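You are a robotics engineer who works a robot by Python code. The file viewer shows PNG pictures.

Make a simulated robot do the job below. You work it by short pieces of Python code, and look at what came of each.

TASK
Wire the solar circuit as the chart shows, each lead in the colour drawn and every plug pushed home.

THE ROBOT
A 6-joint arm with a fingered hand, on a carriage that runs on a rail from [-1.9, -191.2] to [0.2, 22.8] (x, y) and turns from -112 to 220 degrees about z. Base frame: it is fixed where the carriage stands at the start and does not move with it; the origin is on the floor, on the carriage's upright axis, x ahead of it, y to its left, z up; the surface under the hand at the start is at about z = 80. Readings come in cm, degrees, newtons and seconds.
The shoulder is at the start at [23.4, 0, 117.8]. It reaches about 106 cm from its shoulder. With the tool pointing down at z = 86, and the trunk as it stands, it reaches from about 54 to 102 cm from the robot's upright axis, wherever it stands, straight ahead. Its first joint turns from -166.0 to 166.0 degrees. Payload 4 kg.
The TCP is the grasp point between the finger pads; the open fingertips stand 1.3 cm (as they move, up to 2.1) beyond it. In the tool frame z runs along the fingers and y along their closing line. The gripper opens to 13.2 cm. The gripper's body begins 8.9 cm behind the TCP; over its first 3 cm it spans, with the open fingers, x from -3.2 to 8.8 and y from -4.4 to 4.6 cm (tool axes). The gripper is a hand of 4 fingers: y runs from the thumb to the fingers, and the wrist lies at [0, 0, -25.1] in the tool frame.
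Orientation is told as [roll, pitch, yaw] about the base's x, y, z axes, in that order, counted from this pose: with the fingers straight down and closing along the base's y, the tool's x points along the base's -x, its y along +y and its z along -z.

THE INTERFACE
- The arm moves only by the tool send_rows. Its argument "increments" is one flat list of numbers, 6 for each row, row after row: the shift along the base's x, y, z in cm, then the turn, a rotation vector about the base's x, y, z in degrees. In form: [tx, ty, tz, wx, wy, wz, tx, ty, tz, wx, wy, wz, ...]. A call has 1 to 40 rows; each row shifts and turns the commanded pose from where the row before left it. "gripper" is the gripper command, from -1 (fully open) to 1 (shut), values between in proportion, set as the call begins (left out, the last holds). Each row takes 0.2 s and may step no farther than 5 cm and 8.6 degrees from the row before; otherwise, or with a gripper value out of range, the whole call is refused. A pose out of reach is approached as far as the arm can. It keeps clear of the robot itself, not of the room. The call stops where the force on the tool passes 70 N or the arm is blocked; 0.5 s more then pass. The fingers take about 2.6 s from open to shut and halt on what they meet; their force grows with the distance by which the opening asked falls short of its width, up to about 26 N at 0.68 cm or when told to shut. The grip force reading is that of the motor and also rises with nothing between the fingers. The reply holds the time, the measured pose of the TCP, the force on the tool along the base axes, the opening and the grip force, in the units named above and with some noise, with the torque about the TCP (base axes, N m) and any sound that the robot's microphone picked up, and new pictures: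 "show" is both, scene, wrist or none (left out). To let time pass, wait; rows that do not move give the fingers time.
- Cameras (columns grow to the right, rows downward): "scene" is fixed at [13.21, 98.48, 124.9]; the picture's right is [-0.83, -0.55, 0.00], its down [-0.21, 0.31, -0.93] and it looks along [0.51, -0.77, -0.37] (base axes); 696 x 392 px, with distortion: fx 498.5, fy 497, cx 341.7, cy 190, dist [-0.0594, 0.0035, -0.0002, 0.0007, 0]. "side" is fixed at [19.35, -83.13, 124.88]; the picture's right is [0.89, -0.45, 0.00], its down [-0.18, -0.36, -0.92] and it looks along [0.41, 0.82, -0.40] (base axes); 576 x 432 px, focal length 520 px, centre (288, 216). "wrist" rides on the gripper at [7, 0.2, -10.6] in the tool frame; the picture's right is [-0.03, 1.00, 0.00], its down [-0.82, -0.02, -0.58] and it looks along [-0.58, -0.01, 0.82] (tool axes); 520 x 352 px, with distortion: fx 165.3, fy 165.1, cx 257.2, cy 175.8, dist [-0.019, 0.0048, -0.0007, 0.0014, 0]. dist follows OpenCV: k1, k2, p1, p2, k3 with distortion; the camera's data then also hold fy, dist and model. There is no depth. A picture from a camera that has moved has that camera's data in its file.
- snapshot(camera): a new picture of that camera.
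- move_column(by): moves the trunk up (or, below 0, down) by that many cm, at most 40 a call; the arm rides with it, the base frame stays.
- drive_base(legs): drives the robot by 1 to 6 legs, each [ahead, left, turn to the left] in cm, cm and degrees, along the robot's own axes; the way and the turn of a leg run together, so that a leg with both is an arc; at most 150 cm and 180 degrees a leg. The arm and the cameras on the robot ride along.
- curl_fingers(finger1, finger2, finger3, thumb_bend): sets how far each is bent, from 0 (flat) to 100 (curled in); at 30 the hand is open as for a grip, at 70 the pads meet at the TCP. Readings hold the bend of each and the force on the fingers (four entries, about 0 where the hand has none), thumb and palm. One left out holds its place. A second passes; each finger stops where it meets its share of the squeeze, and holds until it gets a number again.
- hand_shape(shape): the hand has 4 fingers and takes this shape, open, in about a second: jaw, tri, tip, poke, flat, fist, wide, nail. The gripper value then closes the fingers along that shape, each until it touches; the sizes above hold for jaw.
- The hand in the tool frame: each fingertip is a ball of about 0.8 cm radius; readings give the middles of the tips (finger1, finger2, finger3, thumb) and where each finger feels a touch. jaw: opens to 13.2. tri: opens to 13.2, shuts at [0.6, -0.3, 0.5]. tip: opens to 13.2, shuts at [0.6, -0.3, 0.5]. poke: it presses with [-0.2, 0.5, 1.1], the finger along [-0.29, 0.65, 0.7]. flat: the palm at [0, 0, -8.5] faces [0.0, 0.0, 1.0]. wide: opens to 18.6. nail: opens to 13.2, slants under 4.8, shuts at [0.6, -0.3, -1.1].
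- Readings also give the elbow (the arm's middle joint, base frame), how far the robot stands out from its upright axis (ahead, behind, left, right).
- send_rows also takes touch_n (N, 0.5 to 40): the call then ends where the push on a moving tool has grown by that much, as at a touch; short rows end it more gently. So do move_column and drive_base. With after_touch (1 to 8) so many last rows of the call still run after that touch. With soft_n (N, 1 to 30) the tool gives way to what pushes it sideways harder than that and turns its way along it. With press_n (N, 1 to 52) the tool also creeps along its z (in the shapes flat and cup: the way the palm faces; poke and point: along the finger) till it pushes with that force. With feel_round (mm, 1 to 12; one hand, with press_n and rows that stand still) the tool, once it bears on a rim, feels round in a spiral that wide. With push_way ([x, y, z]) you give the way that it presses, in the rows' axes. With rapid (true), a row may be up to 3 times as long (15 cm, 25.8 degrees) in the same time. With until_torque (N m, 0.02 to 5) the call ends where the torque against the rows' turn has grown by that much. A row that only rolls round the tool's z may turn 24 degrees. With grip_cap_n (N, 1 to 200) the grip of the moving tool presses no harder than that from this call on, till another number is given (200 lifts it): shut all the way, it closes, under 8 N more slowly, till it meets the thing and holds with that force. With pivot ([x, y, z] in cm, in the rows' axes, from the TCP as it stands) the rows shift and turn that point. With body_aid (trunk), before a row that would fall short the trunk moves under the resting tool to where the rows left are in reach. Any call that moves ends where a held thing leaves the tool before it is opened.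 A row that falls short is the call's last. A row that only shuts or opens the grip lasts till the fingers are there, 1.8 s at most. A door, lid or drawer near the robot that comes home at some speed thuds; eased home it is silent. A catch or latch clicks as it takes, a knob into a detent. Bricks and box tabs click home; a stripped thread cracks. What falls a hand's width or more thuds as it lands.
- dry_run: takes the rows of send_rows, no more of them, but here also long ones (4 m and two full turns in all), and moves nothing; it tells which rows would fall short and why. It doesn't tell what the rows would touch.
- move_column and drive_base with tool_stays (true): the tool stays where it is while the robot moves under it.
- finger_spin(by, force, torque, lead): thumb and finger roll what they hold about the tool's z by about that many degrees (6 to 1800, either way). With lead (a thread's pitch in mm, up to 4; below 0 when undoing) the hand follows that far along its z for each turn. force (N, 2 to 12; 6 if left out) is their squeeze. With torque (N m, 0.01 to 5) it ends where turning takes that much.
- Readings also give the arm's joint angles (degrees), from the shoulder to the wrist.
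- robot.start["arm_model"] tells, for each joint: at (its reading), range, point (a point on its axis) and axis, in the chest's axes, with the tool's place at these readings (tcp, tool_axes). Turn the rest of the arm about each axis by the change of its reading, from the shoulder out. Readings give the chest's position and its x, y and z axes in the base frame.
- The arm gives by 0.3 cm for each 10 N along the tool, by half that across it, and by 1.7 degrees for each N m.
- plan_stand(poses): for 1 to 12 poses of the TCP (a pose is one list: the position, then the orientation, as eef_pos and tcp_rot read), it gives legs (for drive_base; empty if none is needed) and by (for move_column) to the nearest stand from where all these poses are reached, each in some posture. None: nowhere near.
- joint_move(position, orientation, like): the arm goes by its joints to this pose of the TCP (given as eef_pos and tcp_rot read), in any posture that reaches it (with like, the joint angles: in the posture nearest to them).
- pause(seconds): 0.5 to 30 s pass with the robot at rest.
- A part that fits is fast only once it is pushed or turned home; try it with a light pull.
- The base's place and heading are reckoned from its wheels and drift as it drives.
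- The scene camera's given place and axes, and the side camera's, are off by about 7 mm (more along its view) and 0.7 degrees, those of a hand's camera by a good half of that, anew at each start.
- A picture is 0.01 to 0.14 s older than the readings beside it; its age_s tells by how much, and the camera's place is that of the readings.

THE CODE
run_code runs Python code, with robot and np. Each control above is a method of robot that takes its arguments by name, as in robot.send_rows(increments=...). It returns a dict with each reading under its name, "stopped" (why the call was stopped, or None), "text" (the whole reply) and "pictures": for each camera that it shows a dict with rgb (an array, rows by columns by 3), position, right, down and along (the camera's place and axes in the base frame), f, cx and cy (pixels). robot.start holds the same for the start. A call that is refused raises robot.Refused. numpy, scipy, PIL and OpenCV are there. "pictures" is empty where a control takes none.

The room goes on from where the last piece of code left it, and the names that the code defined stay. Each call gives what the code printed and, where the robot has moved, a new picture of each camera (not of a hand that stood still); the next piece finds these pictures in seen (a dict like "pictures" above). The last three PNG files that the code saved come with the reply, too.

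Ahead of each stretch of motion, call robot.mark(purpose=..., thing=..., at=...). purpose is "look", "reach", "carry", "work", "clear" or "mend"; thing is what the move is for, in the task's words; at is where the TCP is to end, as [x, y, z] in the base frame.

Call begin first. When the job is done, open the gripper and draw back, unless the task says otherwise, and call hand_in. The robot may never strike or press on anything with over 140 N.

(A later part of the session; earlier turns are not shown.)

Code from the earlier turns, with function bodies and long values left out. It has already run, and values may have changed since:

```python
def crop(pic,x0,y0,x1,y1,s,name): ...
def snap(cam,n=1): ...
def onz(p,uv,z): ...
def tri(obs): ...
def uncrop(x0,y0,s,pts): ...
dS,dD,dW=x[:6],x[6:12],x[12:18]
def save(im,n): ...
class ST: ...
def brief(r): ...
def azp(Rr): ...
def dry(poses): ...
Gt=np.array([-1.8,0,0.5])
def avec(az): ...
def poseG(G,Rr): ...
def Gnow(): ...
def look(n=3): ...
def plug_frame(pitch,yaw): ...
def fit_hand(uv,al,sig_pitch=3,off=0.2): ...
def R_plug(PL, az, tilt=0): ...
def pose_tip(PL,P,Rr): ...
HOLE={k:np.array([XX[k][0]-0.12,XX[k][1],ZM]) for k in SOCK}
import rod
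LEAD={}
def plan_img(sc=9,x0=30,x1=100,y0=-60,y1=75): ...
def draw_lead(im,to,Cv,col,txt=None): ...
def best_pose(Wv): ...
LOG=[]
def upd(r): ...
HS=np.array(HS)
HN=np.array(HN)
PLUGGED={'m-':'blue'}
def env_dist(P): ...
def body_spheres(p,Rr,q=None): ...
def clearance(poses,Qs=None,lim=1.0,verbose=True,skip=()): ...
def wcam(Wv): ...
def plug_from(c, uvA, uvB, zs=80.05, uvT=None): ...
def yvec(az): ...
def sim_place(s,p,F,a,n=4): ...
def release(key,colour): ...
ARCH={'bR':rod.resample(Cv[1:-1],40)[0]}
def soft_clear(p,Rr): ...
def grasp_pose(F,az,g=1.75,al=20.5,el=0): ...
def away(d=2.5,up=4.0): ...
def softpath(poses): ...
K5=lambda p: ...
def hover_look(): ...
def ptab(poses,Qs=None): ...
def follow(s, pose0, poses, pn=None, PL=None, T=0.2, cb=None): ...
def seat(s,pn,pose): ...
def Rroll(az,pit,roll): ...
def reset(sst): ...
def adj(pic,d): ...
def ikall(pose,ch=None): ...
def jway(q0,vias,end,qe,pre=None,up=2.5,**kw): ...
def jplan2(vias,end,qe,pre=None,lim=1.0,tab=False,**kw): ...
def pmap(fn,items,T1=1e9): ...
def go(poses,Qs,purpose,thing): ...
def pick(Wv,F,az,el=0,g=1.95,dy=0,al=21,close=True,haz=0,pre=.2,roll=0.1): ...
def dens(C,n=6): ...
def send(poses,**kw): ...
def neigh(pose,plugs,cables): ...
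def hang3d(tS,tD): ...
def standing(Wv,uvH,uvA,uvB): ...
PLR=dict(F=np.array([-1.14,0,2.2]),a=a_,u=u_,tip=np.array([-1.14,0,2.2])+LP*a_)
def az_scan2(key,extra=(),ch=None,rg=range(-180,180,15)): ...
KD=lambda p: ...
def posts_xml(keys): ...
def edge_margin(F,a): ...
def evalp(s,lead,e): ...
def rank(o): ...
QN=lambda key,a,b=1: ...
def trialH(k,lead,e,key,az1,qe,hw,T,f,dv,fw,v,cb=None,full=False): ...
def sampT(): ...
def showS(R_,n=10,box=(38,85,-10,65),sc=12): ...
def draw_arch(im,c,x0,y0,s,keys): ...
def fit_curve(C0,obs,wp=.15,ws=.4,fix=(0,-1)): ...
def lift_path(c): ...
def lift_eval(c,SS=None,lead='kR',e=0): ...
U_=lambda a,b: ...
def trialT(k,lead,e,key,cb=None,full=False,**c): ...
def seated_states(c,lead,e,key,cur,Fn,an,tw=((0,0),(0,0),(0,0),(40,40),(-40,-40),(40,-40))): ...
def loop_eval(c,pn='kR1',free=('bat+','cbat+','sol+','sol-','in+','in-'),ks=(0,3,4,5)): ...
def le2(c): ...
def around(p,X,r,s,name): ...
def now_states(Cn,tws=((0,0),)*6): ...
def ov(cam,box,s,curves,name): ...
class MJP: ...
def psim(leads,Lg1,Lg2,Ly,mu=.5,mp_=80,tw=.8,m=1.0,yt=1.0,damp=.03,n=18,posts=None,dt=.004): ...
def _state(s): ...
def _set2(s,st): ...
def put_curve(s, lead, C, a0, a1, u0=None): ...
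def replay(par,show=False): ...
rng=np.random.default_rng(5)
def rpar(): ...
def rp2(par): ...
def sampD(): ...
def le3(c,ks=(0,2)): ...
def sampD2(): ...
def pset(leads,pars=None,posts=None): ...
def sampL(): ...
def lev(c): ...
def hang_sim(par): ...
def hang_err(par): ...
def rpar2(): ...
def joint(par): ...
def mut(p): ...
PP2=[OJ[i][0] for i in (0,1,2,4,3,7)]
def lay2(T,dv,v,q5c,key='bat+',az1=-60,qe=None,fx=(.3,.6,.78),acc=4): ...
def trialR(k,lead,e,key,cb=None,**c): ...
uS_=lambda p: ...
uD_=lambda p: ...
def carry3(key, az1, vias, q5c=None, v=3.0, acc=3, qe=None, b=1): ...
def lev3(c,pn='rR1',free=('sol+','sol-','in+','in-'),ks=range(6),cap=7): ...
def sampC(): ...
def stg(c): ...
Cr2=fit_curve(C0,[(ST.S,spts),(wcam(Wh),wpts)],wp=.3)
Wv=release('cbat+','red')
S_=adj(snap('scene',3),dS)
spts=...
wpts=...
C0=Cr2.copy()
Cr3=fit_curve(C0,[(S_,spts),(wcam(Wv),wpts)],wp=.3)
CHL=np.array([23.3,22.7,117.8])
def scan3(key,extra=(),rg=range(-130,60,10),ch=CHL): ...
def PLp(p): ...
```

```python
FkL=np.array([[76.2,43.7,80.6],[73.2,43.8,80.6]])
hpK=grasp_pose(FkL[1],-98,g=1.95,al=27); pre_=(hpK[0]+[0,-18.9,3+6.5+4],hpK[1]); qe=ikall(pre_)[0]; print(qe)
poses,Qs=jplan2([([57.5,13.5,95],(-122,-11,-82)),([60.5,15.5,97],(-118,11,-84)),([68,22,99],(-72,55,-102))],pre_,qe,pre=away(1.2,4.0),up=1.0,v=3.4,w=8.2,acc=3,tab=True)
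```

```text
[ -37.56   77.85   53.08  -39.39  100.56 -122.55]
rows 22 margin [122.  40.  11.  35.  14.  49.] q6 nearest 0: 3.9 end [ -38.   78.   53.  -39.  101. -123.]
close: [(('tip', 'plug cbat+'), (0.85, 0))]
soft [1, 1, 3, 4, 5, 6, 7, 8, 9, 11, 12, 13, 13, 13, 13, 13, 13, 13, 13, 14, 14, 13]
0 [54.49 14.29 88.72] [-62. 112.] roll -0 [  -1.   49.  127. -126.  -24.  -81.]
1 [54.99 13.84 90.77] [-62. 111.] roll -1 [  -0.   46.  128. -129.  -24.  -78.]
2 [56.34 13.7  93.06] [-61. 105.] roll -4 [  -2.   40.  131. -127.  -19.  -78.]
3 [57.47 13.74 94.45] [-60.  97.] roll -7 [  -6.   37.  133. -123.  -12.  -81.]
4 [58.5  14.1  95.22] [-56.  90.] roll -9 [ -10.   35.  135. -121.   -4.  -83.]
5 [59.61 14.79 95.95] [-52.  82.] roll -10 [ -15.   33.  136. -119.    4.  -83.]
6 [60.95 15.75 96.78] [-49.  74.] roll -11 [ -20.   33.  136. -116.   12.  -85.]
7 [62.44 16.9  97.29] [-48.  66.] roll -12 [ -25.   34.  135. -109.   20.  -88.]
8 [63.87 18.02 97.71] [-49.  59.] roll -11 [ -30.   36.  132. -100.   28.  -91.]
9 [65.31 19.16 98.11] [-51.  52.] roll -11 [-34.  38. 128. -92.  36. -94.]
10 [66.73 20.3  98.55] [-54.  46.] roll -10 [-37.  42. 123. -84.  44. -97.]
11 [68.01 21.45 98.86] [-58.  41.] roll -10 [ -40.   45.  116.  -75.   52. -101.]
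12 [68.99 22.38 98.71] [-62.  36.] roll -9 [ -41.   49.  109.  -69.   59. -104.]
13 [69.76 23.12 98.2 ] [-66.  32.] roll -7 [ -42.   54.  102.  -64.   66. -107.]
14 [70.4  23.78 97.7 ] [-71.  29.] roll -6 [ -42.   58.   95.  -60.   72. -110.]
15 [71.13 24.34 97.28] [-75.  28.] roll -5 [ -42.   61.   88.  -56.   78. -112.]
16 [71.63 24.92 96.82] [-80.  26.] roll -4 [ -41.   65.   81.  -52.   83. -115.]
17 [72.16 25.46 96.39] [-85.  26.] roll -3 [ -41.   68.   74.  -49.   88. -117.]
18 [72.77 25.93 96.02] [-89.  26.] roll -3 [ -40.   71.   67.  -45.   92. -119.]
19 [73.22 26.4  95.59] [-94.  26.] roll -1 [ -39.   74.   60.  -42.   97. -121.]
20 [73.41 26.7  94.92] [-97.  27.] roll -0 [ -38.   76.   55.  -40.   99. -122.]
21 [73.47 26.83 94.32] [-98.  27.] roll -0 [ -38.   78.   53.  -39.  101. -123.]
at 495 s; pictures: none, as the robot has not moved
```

```python
pre_=(hpK[0]+[0,-18.9,4+6.5],hpK[1]); qe=ikall(pre_)[0]
poses,Qs=jplan2([([57.5,13.5,95],(-122,-11,-82)),([60.5,15.5,97],(-118,11,-84)),([68,22,97],(-72,55,-102))],pre_,qe,pre=away(1.2,4.0),up=1.0,v=3.4,w=8.2,acc=3)
r=dry(poses)
if 'every row' in r['text']:
    robot.mark(purpose='reach',thing='black lead plug (solar - to charger IN-)',at=[float(x) for x in hpK[0]+[0,0,4]])
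    r=send(poses)
    if not r['stopped'] and 'out of reach' not in r['text']:
        r=robot.drive_base(legs=[[0,18.9,0]]); upd(r); brief(r); print(r['text'][:300]); print(r['robot x, y, heading'])
```

```text
rows 22 margin [122.  37.  11.  35.  15.  50.] q6 nearest 0: 3.9 end [ -38.   81.   50.  -39.  100. -122.]
close: [(('tip', 'plug cbat+'), (0.85, 0))]
soft [1, 1, 3, 4, 5, 6, 7, 8, 9, 10, 11, 12, 12, 11, 11, 11, 11, 11, 11, 12, 12, 12]
dry: every row is in reach
fingertips at the last pose, as now bent (base frame): [[71.8, 27.0, 95.3], [71.8, 27.1, 91.2], [75.3, 26.5, 91.2], [75.5, 26.3, 95.2]]
t 499.3 stop None pos [73.67, 26.46, 93.16] rot [0.4, 63.2, 82.6] F [1.3, 0.2, 0.4] w 2.3 g 0.0 ff [0.0, 0.0, 0.1, 0.1, 0.0, 0.0] q [-37.3, 81.9, 0.0, 49.1, -39.6, 100.6, -122.8]
   err [ 0.25 -0.    0.01] [-0.17  0.21  0.24]
t 501.0 stop None pos [73.72, 44.97, 93.23] rot [0.3, 63.2, 82.7] F [0.3, -0.1, 0.5] w 2.3 g 0.0 ff [0.0, 0.1, 0.1, 0.1, 0.0, 0.1] q [-37.3, 81.8, 0.0, 49.3, -39.7, 100.5, -122.8]
time: 501.0
eef_pos: [73.72, 44.97, 93.23]
tcp_rot: [0.3, 63.2, 82.7]
contact_force: [0.3, -0.1, 0.5]
torque: [0.0, 0.02, -0.01]
width: 2.3
grip_force: 0.0
shape: fingers
bend: [70.0, 64.0, 64.0, 50.0]
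finger forces: [0.0, 0.1, 0.1, 0.1, 0.0, 0.1]
fingertips: [[1.79, 1.7, -1.34], [-1.79, 1.72, 0.54]
[0.29, 22.46, 0.5]
at 501 s; pictures: scene, wrist, side
```

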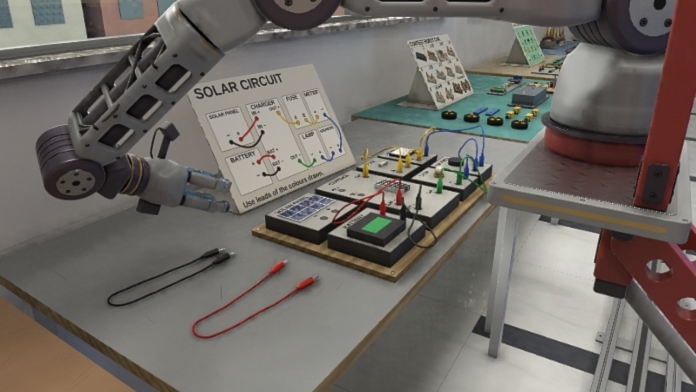

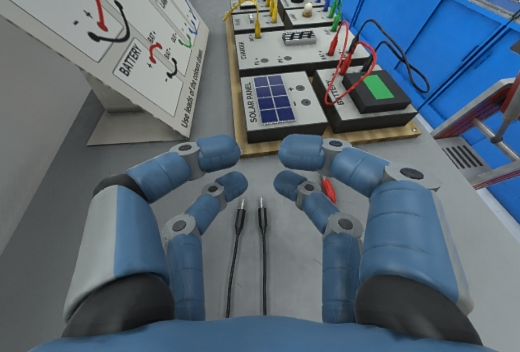

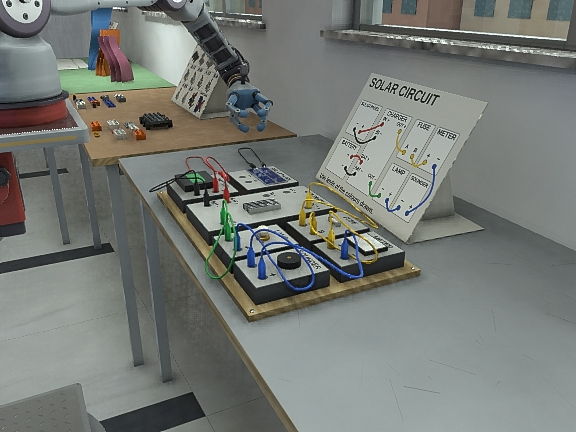

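```python
S1_=adj(snap('scene',1),dS); Sx=dict(S1_); Sx['position']=np.array(S1_['position'])+[.2,18.65,0]
print(tri([(S1_,(491,193)),(Sx,(528,146))]), tri([(S1_,(491,203)),(Sx,(528,157))]))
```

```text
(array([ 27.14,  47.97, 104.42]), [array([-3.6 , -2.64]), array([2.88, 2.01])]) (array([ 27.58,  45.43, 102.11]), [array([-2.44, -1.84]), array([1.98, 1.42])])
at 501 s; pictures: none, as the robot has not moved
```

```python
r=robot.move_column(by=-6.5); upd(r); brief(r)
Wv=look(); ST.cp,ST.cR=best_pose(Wv); print(ST.chest,Gnow(),azp(ST.cR)); crop(Wv,205,135,305,245,10,'a.png')
```

```text
t 502.4 stop None pos [73.69, 45.23, 86.74] rot [0.2, 63.3, 82.6] F [-0.6, -0.6, -0.7] w 2.3 g 0.0 ff [0.0, 0.0, 0.1, 0.1, 0.0, 0.0] q [-40.0, 75.6, 0.0, 64.2, -36.9, 94.8, -115.8]
[ 23.81  22.48 117.55] [73.73 45.59 84.91] (np.float64(-97.53042958175465), np.float64(26.81192746054676))
at 502 s; pictures: scene, wrist, side, a.png
```

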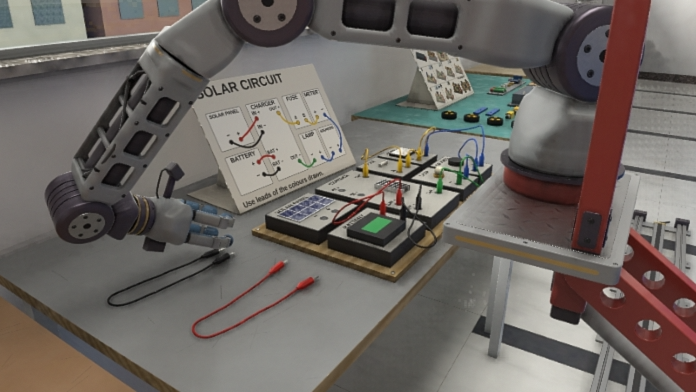

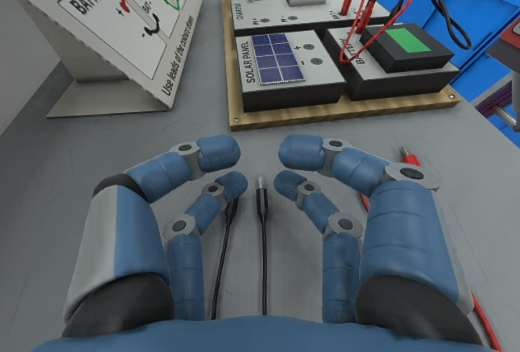

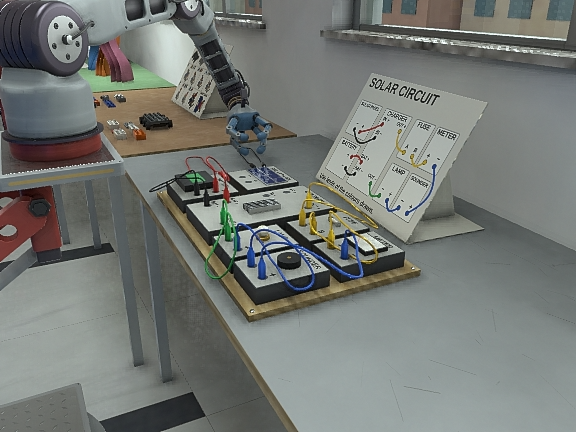

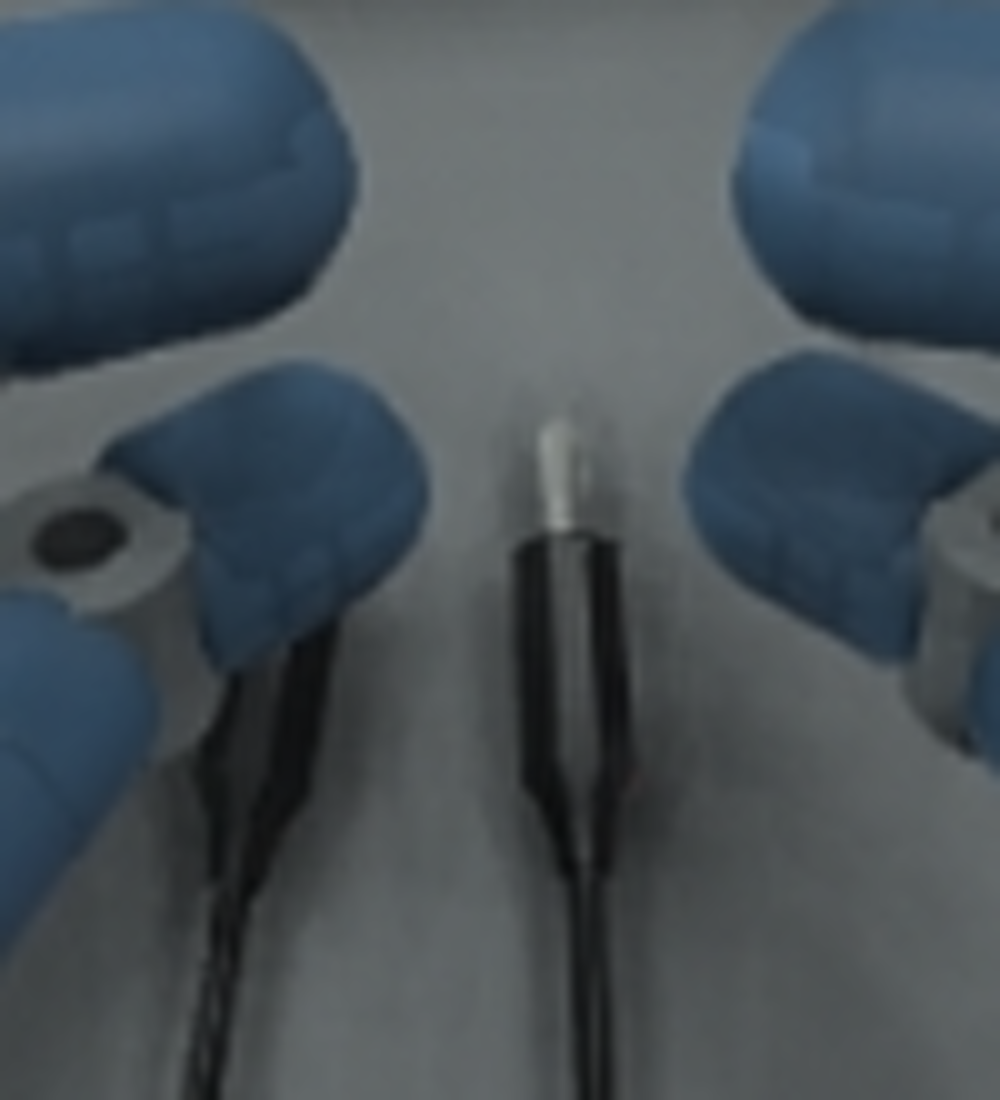

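```python
KW=lambda p:np.array(uncrop(205,135,10,p)); cw=wcam(Wv)
Fq,azq=plug_from(cw,KW([(567,533)]),KW([(590,875)]),zs=80.05,uvT=KW([(557,415)]))
Bt=onz(cw,KW([(228,897)]),80.88)[0]; Mt=onz(cw,KW([(255,772)]),81.0)[0]; Ct=onz(cw,KW([(200,1100)]),80.3)[0]; print(Bt,Mt,Ct)
azt=np.degrees(np.arctan2(*(Mt-Ct)[1::-1])); print(azt, np.degrees(np.arctan2(*(Mt-Bt)[1::-1])))
Ft=np.r_[(Bt+3.42*avec(-107))[:2],80.6]; print(Ft,(Ft-Fq)@yvec(azq),(Ft-Fq)@avec(azq),(Bt-Fq)@yvec(azq))
cabT=np.array([Bt[:2],Ct[:2],Ct[:2]+[.6,3],Ct[:2]+[1.3,6]])
def gpose(al,dy,haz,g=1.95,roll=0,nar=0):
    p,Rg=grasp_pose(Fq,azq,g=g,al=al); G=p+Rg@Gt; Rg=Rroll(azq+haz,al,roll); return poseG(G+dy*yvec(azq),Rg)
HS0=HS.copy()
def with_narrow(n_):
    global HS
    HS=HS0.copy(); m_=np.isin(HN,['tip','dist','mid']); HS[m_,1]-=np.sign(HS[m_,1])*n_*np.clip((HS[m_,2]+8.7)/9.2,0,1)
for nar in (0,.3):
    with_narrow(nar)
    for al in (25,32,40):
        print(nar,al,[ (haz,float(neigh(gpose(al,.4-nar,haz),[(Ft,-107)],[cabT])[0])) for haz in (-15,0,15,25)])
with_narrow(0)
```

```text
pin 1.65 F [73.45 44.22 80.6 ] az -94.9 len 3.43
[77.18 47.35 80.88] [76.83 46.22 81.  ] [77.65 49.06 80.3 ]
-106.12414364568406 -107.20634990750904
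[76.18 44.08 80.6 ] -2.7364734501481953 -0.09973957899857147 -3.4535755879894006
0 25 [(-15, -0.61), (0, -0.35), (15, 0.07), (25, 0.31)]
0 32 [(-15, -0.5), (0, -0.32), (15, 0.07), (25, 0.31)]
0 40 [(-15, -0.44), (0, -0.27), (15, 0.06), (25, 0.3)]
0.3 25 [(-15, -0.63), (0, -0.37), (15, 0.03), (25, 0.24)]
0.3 32 [(-15, -0.52), (0, -0.34), (15, 0.03), (25, 0.24)]
0.3 40 [(-15, -0.45), (0, -0.29), (15, 0.03), (25, 0.23)]
at 502 s; pictures: none, as the robot has not moved
```

```python
print(neigh(gpose(26,.45,9),[(Ft,-107),(Fq,azq)],[cabT]))
robot.mark(purpose='reach',thing='black lead plug',at=list(gpose(26,.45,9)[0]))
Wg=pick(Wv,Fq,azq,al=26,dy=0.45,haz=9)
```

```text
[np.float64(-0.04), np.float64(-0.0), np.float64(0.49)]
close: [(('dist', 'table'), (-0.05, 0)), (('tip', 'table'), (0.02, 0))]
t 506.6 stop None pos [73.31, 45.73, 82.71] rot [-0.3, 63.9, 93.6] F [0.4, -0.4, 4.8] w 2.28 g 2.8 ff [0.0, 5.6, 0.0, 0.1, 0.0, 0.0] q [-43.4, 77.4, 0.0, 69.1, -43.9, 87.1, -115.0]
   err [ 0.12 -0.13  0.75] [ 0.1  -0.02 -0.23]
G [73.29 46.07 80.87] mean [-0.11, -0.06, 6.27] [None, [-2.31, 1.67, 1.37], None, None]
curl 75 bend [70.0, 65.0, 73.0, 52.0] ff [0.1, 13.6, 9.0, 0.0, 0.0, 0.0] F [-0.2, -0.35, 5.79] [[1.79, 1.7, -1.34], [-1.82, 1.69, 0.55], [-1.79, -0.49, 0.11], [1.87, -2.0, -1.12]] [None, [-2.16, 1.4, 0.93], [-1.99, 0.1, 0.19], None] None
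at 508 s; pictures: scene, wrist, side, a.png
```

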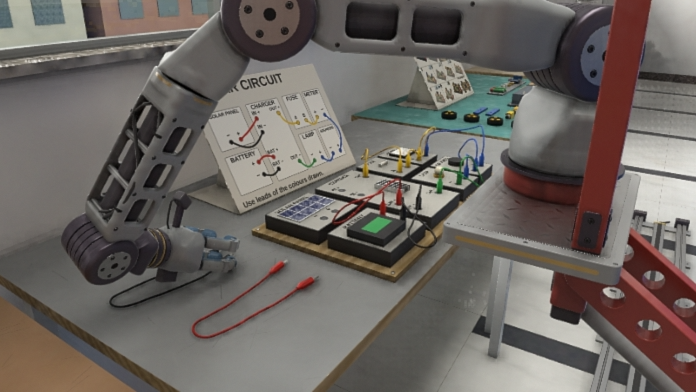

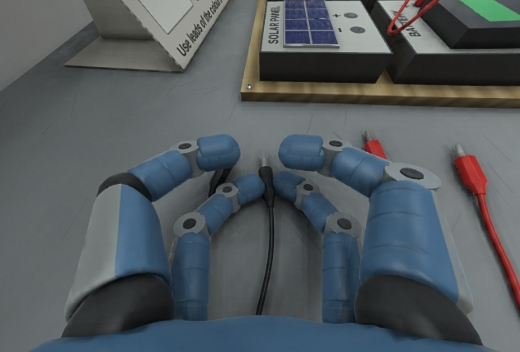

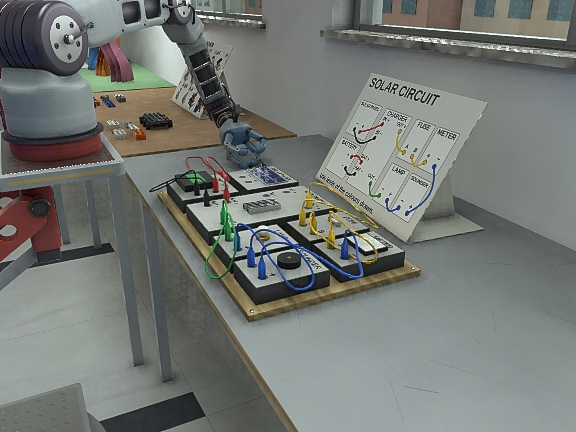

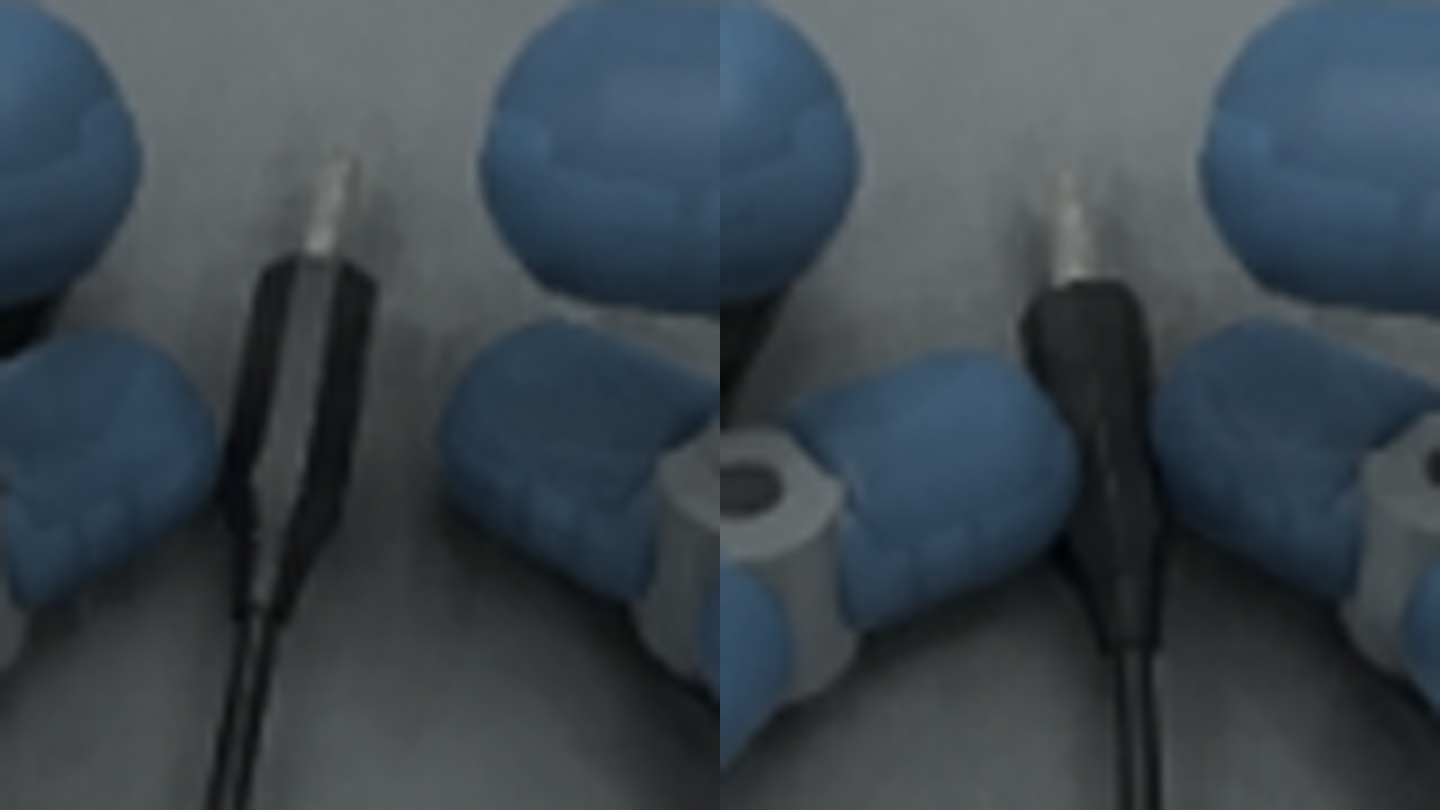

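```python
PL=fit_hand(K5([(1066,170),(1078,282),(np.nan,np.nan),(1132,652)]),26,off=.3); print(PL)
OFFL=np.array([.1,.4]); LEAD['kL']=(LEAD['kL'][0]+OFFL,-107,-95); 
cw=wcam(Wg); print('red',onz(cw,[(372,139),(464,156)],81.15).round(2))
q_now=np.array(ST.q,float); pb,Rb=best_pose(Wg)
SL=pset(['kL','rL'],PP2); SG=[]
for sst in SL:
    s=reset(sst); s.hold('kL1'); sim_place(s,'kL1',pb+Rb@PL['F'],Rb@PL['a'],n=2); s.wait(.2); SG.append((s,s.state()))
print(s.plug('kL0')[0].round(1),s.plug('rL0')[0].round(1),s.plug('rL1')[0].round(1))
PLg=PL; a,u=plug_frame(28,-5); PL=dict(F=PLg['F']+[.08,0,0],a=a,u=u); PL['tip']=PL['F']+1.6*a
def pinfo2(s,pn,oth):
    F,a=s.plug(pn); az=np.degrees(np.arctan2(a[1],a[0])); el=np.degrees(np.arcsin(a[2])); gp=grasp_pose(F,az,g=1.95,al=26,el=el); w=gp[0]-25.1*gp[1][:,2]
    P,rr,nm=body_spheres(*gp); P=np.r_[P,[w]]; rr=np.r_[rr,5]; out=[]
    for C in oth: out.append(float(round((np.linalg.norm(P[:,None]-dens(C,3)[None],axis=2)-rr[:,None]).min(),1)))
    wc=clearance([gp],lim=3,verbose=False); cl=min([v[0] for k,v in wc.items() if k[1]!='table']+[3])
    return dict(F=F.round(1).tolist(),az=round(az),el=round(el),wd=float(round(np.linalg.norm(w-ST.chest),1)),soft=out,clr=cl)
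def first_eval(c,ks=range(6),draw=None):
    ps,Qs=carry3(**c); out=[]
    for k in ks:
        s=reset(SG[k]); follow(s,(ST.cp,ST.cR),ps,'kL1'); s.wait(.3); seat(s,'kL1',ps[-1]); C=s.curve('kL')
        out.append((pinfo2(s,'kL0',[C[7:]]),pinfo2(s,'rL0',[C]),pinfo2(s,'rL1',[C]),C,s.state()))
    return out,ps,Qs
c=dict(key='sol-',az1=-85,vias=[([68,38,91],45),([65,32,94],12),([63.6,29.5,94],-12)],v=3.0)
out,ps,Qs=first_eval(c); ptab(ps,Qs); im,to=plan_img(14,45,90,10,70)
for o in out: print(o[0],'\n    ',o[1],o[2]['soft'],o[3][:,2].max().round(1)); draw_lead(im,to,o[3],(0,0,0))
draw_lead(im,to,s.curve('rL'),(255,0,0)); save(im,'a.png')
```

```text
F [-1.32  0.3   1.99] pitch 27.0 yaw -5.2 g 1.60 tip [-0.6   0.16  3.42] res [-1.52  0.22  1.72 -0.14 -0.6   0.   -0.04  0.32]
{'F': array([-1.32,  0.3 ,  1.99]), 'a': array([ 0.45, -0.09,  0.89]), 'u': array([ 0.89,  0.  , -0.45]), 'tip': array([-0.6 ,  0.16,  3.42])}
red [[63.65 41.32 81.15]
 [56.62 42.85 81.15]]
[75.5 44.3 80.5] [62.  41.2 80.5] [56.4 42.5 80.5]
0 [73.38 45.89 81.87] [-86.  26.] roll -0 [ -44.   76.   71.  -44.   87. -115.]
1 [73.18 45.56 83.3 ] [-83.  25.] roll -1 [ -44.   73.   75.  -47.   85. -113.]
2 [72.85 44.78 84.26] [-78.  25.] roll -3 [ -45.   70.   82.  -51.   81. -111.]
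3 [72.31 44.05 85.02] [-72.  25.] roll -3 [ -46.   67.   89.  -56.   77. -108.]
4 [71.77 43.28 85.82] [-67.  26.] roll -4 [ -47.   64.   96.  -61.   73. -105.]
5 [71.45 42.39 86.79] [-63.  28.] roll -5 [ -47.   60.  103.  -66.   68. -101.]
6 [70.83 41.47 87.71] [-58.  30.] roll -6 [-46.  56. 110. -72.  63. -97.]
7 [70.11 40.45 88.69] [-55.  34.] roll -8 [-45.  52. 117. -78.  58. -93.]
8 [69.48 39.22 89.91] [-52.  39.] roll -10 [-43.  47. 124. -86.  51. -89.]
9 [68.52 37.8  91.01] [-51.  46.] roll -13 [-39.  41. 131. -95.  44. -83.]
10 [67.84 36.38 91.79] [-52.  53.] roll -16 [ -34.   36.  136. -104.   36.  -77.]
11 [66.91 35.   92.49] [-55.  61.] roll -18 [ -28.   32.  139. -113.   28.  -71.]
12 [66.19 33.68 93.17] [-58.  69.] roll -18 [ -22.   29.  141. -122.   20.  -66.]
13 [65.25 32.21 93.64] [-62.  76.] roll -18 [ -16.   26.  142. -129.   12.  -61.]
14 [64.51 31.08 93.58] [-67.  84.] roll -15 [ -11.   26.  141. -132.    4.  -60.]
15 [64.02 30.25 93.57] [-72.  90.] roll -13 [  -7.   26.  139. -132.   -4.  -60.]
16 [63.73 29.65 93.52] [-76.  97.] roll -10 [  -2.   27.  137. -132.  -12.  -60.]
17 [63.71 29.26 92.78] [-79. 103.] roll -6 [   2.   30.  134. -132.  -19.  -59.]
18 [63.75 28.83 91.84] [-82. 109.] roll -2 [   5.   34.  131. -133.  -26.  -58.]
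19 [63.77 28.25 90.84] [-84. 115.] roll 3 [   9.   38.  127. -134.  -33.  -57.]
20 [63.76 27.93 89.25] [-85. 118.] roll 5 [  10.   41.  125. -133.  -35.  -59.]
21 [63.74 27.87 88.33] [-85. 118.] roll 5 [  11.   43.  125. -132.  -35.  -60.]
{'F': [78.8, 45.7, 80.5], 'az': 13, 'el': 0, 'wd': 43.4, 'soft': [2.1], 'clr': 3} 
     {'F': [62.5, 41.1, 80.5], 'az': -104, 'el': 1, 'wd': 65.9, 'soft': [-0.5], 'clr': 3} [2.4] 91.1
{'F': [79.1, 44.5, 80.5], 'az': -1, 'el': 0, 'wd': 45.3, 'soft': [2.6], 'clr': 3} 
     {'F': [62.5, 41.2, 80.5], 'az': -107, 'el': 0, 'wd': 66.4, 'soft': [0.2], 'clr': 3} [1.8] 91.4
{'F': [79.1, 44.9, 80.5], 'az': 7, 'el': 0, 'wd': 43.9, 'soft': [2.3], 'clr': 3} 
     {'F': [62.5, 41.0, 80.5], 'az': -98, 'el': 0, 'wd': 64.5, 'soft': [-0.7], 'clr': 3} [2.3] 91.3
{'F': [79.5, 45.3, 80.5], 'az': 11, 'el': 0, 'wd': 43.9, 'soft': [1.8], 'clr': 3} 
     {'F': [61.5, 40.4, 80.5], 'az': -108, 'el': 0, 'wd': 65.5, 'soft': [-0.6], 'clr': 3} [1.9] 90.9
{'F': [78.9, 44.6, 80.5], 'az': 0, 'el': 0, 'wd': 45.0, 'soft': [2.4], 'clr': 3} 
     {'F': [62.4, 41.2, 80.5], 'az': -110, 'el': 0, 'wd': 67.0, 'soft': [0.3], 'clr': 3} [1.6] 91.3
{'F': [79.3, 45.5, 80.5], 'az': 5, 'el': 0, 'wd': 44.8, 'soft': [2.4], 'clr': 3} 
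     {'F': [61.5, 40.7, 80.5], 'az': -112, 'el': 0, 'wd': 66.5, 'soft': [-0.2], 'clr': 3} [1.2] 90.3
at 508 s; pictures: a.png
```

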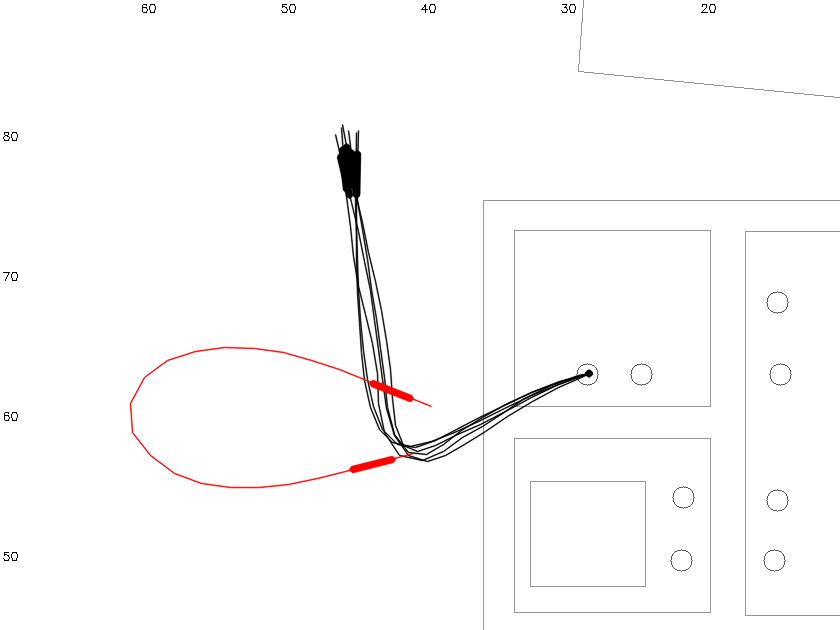

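```python
def carry4(key,az1,G1,G2,q5c,q7c,f1=.5,v=3.0,acc=3,qe=None,d3=.45):
    end=pose_tip(PL,HOLE[key]+[0,0,1.0],R_plug(PL,az1)); qe=ikall(end)[1] if qe is None else qe; w0=q_now[3:]
    Ge=end[0]+end[1]@Gt+[0,0,5]; G2=np.array(G2,float); G3=G2+(Ge-G2)*d3
    w1=(w0[0]+(q5c-w0[0])*f1,(w0[1]+12)/2,w0[2]+(q7c-w0[2])*f1)
    ps,Qs=jway(q_now,[(G1,w1),(G2,(q5c+2,11,q7c)),(G3,(q5c-2,-11,q7c))],end,qe,pre=(ST.cp+[0,0,2.2],ST.cR),v=v,w=8.2,acc=acc); ps[-1]=end; return ps,Qs
def first_eval(c,ks=range(6)):
    ps,Qs=carry4(**c); out=[]
    if Qs[:,2].max()>145: return None
    for k in ks:
        s=reset(SG[k]); follow(s,(ST.cp,ST.cR),ps,'kL1'); s.wait(.3); seat(s,'kL1',ps[-1]); C=s.curve('kL')
        out.append((pinfo2(s,'kL0',[C[7:]]),pinfo2(s,'rL0',[C]),pinfo2(s,'rL1',[C]),C))
    sc=[min(o[0]['soft'][0],2)+min(o[1]['soft'][0],3)+.3*min(o[2]['soft'][0],3)-max(0,o[0]['wd']-77)+min(o[0]['clr'],2)-.2*abs(o[0]['el']) for o in out]
    return np.mean(sc)+.5*min(sc)-.05*len(ps),out,len(ps)
def sampK():
    q5c=rng.uniform(-115,-75); az1=int(rng.choice([-100,-90,-80]))
    return dict(key='sol-',az1=az1,G1=np.round([rng.uniform(66,78),rng.uniform(32,46),rng.uniform(88,100)],1).tolist(),G2=np.round([rng.uniform(62,74),rng.uniform(22,36),rng.uniform(92,101)],1).tolist(),q5c=round(q5c),q7c=round(-185-q5c+rng.uniform(-15,15)),f1=round(rng.uniform(.2,.5),2))
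OK_=pmap(lambda c:first_eval(c,ks=(1,3)),[sampK() for _ in range(300)],T1=150); OK_.sort(key=lambda a:-a[1][0]); print(len(OK_))
for c,o in OK_[:12]: print({k:v for k,v in c.items() if k!='key'},'%.1f'%o[0],o[2],'\n     ',[(x[0]['F'][:2],x[0]['az'],x[0]['soft'][0],x[1]['soft'][0],x[2]['soft'][0]) for x in o[1]])
im,to=plan_img(14,45,90,10,70)
for i,(c,o) in enumerate(OK_[:4]):
    for x in o[1]: draw_lead(im,to,x[3],[(0,0,0),(0,0,255),(0,150,0),(200,120,0)][i])
draw_lead(im,to,s.curve('rL'),(255,0,0)); save(im,'a.png')
```

```text
31
{'az1': -80, 'G1': [71.5, 41.7, 93.9], 'G2': [73.8, 31.6, 92.1], 'q5c': -114, 'q7c': -68, 'f1': 0.29} 5.6 21 
      [([79.5, 44.6], 0, 2.5, 0.2, 2.0), ([79.9, 45.3], 9, 2.4, -0.4, 2.1)]
{'az1': -80, 'G1': [70.0, 33.7, 89.6], 'G2': [65.5, 32.1, 93.3], 'q5c': -101, 'q7c': -76, 'f1': 0.34} 5.5 21 
      [([79.3, 44.6], 0, 2.6, 0.2, 1.9), ([80.2, 45.0], 9, 2.2, -0.4, 1.9)]
{'az1': -80, 'G1': [71.4, 42.0, 92.9], 'G2': [69.7, 35.5, 94.6], 'q5c': -101, 'q7c': -70, 'f1': 0.48} 5.4 21 
      [([79.1, 44.1], -2, 2.5, 0.1, 1.8), ([80.2, 45.4], 10, 2.1, -0.5, 2.1)]
{'az1': -80, 'G1': [76.1, 44.5, 93.7], 'G2': [67.0, 35.5, 94.9], 'q5c': -86, 'q7c': -100, 'f1': 0.25} 5.4 20 
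      [([78.3, 44.2], -2, 2.4, 0.0, 1.7), ([80.3, 45.4], 10, 2.1, -0.5, 2.0)]
{'az1': -80, 'G1': [76.7, 35.0, 88.6], 'G2': [65.5, 35.3, 100.6], 'q5c': -87, 'q7c': -113, 'f1': 0.32} 5.3 21 
      [([79.3, 43.9], -3, 2.6, 0.1, 1.8), ([79.7, 44.7], 9, 1.9, -0.5, 2.1)]
{'az1': -80, 'G1': [70.5, 43.6, 95.5], 'G2': [69.5, 33.1, 94.8], 'q5c': -98, 'q7c': -78, 'f1': 0.21} 5.0 21 
      [([78.9, 43.9], -2, 2.5, 0.1, 1.7), ([80.2, 45.5], 12, 1.7, -0.6, 2.0)]
{'az1': -80, 'G1': [76.7, 32.4, 95.7], 'G2': [62.4, 27.9, 95.1], 'q5c': -82, 'q7c': -94, 'f1': 0.31} 4.7 22 
      [([77.1, 43.6], -4, 2.2, -0.0, 1.6), ([80.3, 45.7], 21, 0.0, 0.7, 2.9)]
{'az1': -80, 'G1': [76.9, 36.0, 94.9], 'G2': [68.0, 26.4, 92.2], 'q5c': -99, 'q7c': -100, 'f1': 0.47} 4.7 20 
      [([77.8, 44.2], -3, 2.4, 0.0, 1.6), ([80.0, 46.1], 23, -0.1, 0.7, 2.9)]
{'az1': -100, 'G1': [70.9, 32.0, 96.0], 'G2': [72.7, 31.0, 100.5], 'q5c': -96, 'q7c': -75, 'f1': 0.25} 4.7 21 
      [([79.7, 44.4], -2, 2.7, 0.2, 2.0), ([80.1, 46.1], 23, -0.2, 0.7, 2.8)]
{'az1': -100, 'G1': [74.4, 41.7, 88.3], 'G2': [68.6, 31.1, 96.0], 'q5c': -113, 'q7c': -68, 'f1': 0.41} 4.7 20 
      [([79.6, 44.2], -3, 2.7, 0.2, 1.9), ([79.9, 46.5], 25, -0.3, 0.7, 2.9)]
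{'az1': -90, 'G1': [71.8, 45.8, 92.0], 'G2': [70.5, 31.4, 100.7], 'q5c': -102, 'q7c': -79, 'f1': 0.25} 4.7 20 
      [([78.1, 43.7], -3, 2.3, 0.0, 1.6), ([79.8, 45.8], 22, -0.1, 0.7, 2.7)]
{'az1': -80, 'G1': [76.6, 42.6, 88.1], 'G2': [69.8, 32.4, 98.2], 'q5c': -80, 'q7c': -91, 'f1': 0.21} 4.6 20 
      [([77.1, 43.4], -5, 2.2, -0.1, 1.6), ([80.2, 46.1], 23, -0.1, 0.6, 3.0)]
at 508 s; pictures: a.png
```

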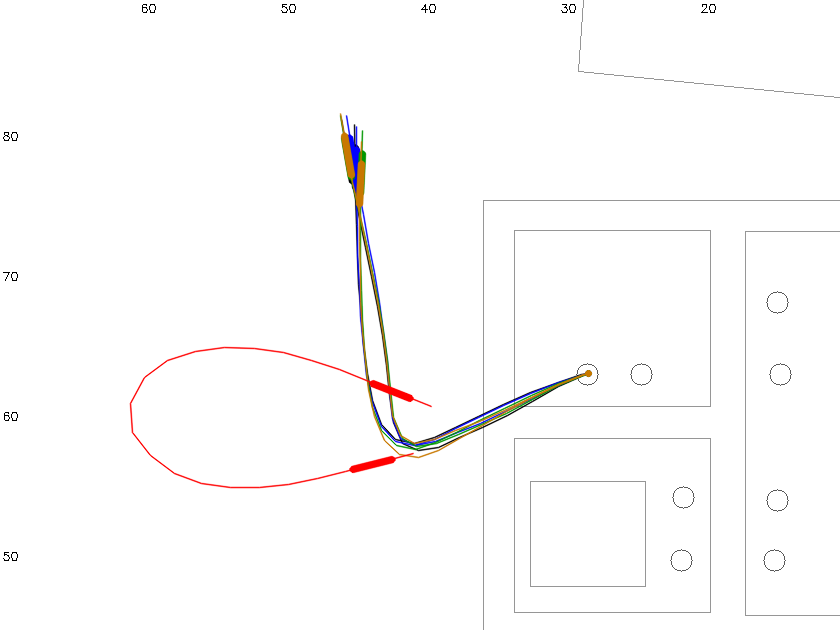

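```python
ps,Qs=carry4('sol-',-82,[70.3,40,90],[65.5,32.5,93.5],-100,-82,f1=.3); ptab(ps,Qs); clearance(ps[1:],Qs[1:],1.5); softpath(ps)
print('tip z',[round(float((p+R@PL['tip'])[2]),1) for p,R in ps])
```

```text
0 [73.41 45.9  81.89] [-86.  26.] roll -0 [ -44.   76.   71.  -44.   87. -115.]
1 [73.33 45.58 83.46] [-84.  27.] roll -1 [ -44.   72.   76.  -45.   84. -114.]
2 [73.12 44.73 84.67] [-81.  30.] roll -2 [ -44.   68.   83.  -48.   79. -113.]
3 [72.58 43.82 85.7 ] [-77.  32.] roll -2 [ -43.   64.   90.  -50.   73. -111.]
4 [72.04 42.78 86.82] [-75.  36.] roll -3 [ -43.   59.   97.  -53.   67. -110.]
5 [71.69 41.6  88.15] [-72.  40.] roll -5 [ -41.   54.  104.  -56.   60. -108.]
6 [71.03 40.37 89.44] [-70.  45.] roll -7 [ -40.   48.  111.  -60.   53. -106.]
7 [70.47 38.84 90.5 ] [-69.  51.] roll -9 [ -37.   43.  118.  -66.   45. -102.]
8 [69.55 37.25 91.26] [-67.  56.] roll -12 [-34.  39. 125. -73.  36. -97.]
9 [68.32 35.76 91.9 ] [-67.  63.] roll -14 [-30.  34. 131. -81.  28. -92.]
10 [67.41 34.19 92.57] [-69.  70.] roll -15 [-24.  31. 135. -89.  20. -88.]
11 [66.13 32.79 93.11] [-72.  78.] roll -16 [-18.  28. 138. -96.  12. -84.]
12 [65.31 31.82 93.09] [-76.  86.] roll -15 [-13.  27. 139. -99.   4. -82.]
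13 [65.   31.08 93.06] [-80.  93.] roll -14 [  -7.   27.  138. -101.   -4.  -82.]
14 [64.92 30.52 93.07] [-83. 100.] roll -12 [  -2.   28.  137. -105.  -12.  -80.]
15 [64.83 29.98 92.6 ] [-85. 107.] roll -9 [   3.   31.  135. -113.  -19.  -74.]
16 [64.53 29.36 91.93] [-85. 112.] roll -4 [   6.   34.  131. -122.  -27.  -67.]
17 [64.13 28.55 90.93] [-83. 116.] roll 2 [   9.   38.  127. -132.  -34.  -60.]
18 [63.83 27.99 89.26] [-82. 118.] roll 5 [  10.   42.  124. -135.  -36.  -59.]
19 [63.75 27.89 88.33] [-82. 118.] roll 5 [  10.   43.  124. -134.  -36.  -59.]
close: []
soft [18, 18, 16, 15, 14, 13, 12, 11, 10, 8, 7, 7, 6, 6, 6, 5, 5, 4, 4, 3]
tip z [81.8, 83.3, 84.4, 85.2, 86.2, 87.2, 88.3, 89.1, 89.5, 89.9, 90.3, 90.6, 90.3, 90.1, 90.0, 89.5, 88.7, 87.8, 86.1, 85.2]
at 508 s; pictures: none, as the robot has not moved
```

```python
POSES_K3=[(ST.cp.copy(),ST.cR.copy())]+list(ps)
r=go(ps,Qs,'carry','black plug to solar panel -')
Wh=hover_look(); crop(ST.S,150,170,390,330,5,'b.png'); crop(Wh,0,0,520,352,2.2,'c.png')
```

```text
dry: every row is in reach
fingertips at the last pose, as now bent (base frame): [[62.6, 23.5, 88.3], [62.1, 27.5, 88.4], [64.3, 27.6, 88.5], [66.3, 24.1, 87.8]]
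t 509.2 stop stopped in row 4: the held thing left the tool; the commanded pose is now the measured one pos [73.11, 44.95, 85.71] rot [-2.3, 62.6, 95.0] F [-0.8, -0.5, -0.3] w 2.31 g 0.0 ff [0.0, 0.0, 0.0, 0.0, 0.1, 0.0] q [-43.5, 71.5, 0.0, 77.1, -46.0, 83.1, -113.9]
   err [ 9.14 18.87 -2.22] [-89.19 -16.56   2.37]
at 509 s; pictures: scene, wrist, side, a.png, b.png, c.png
```

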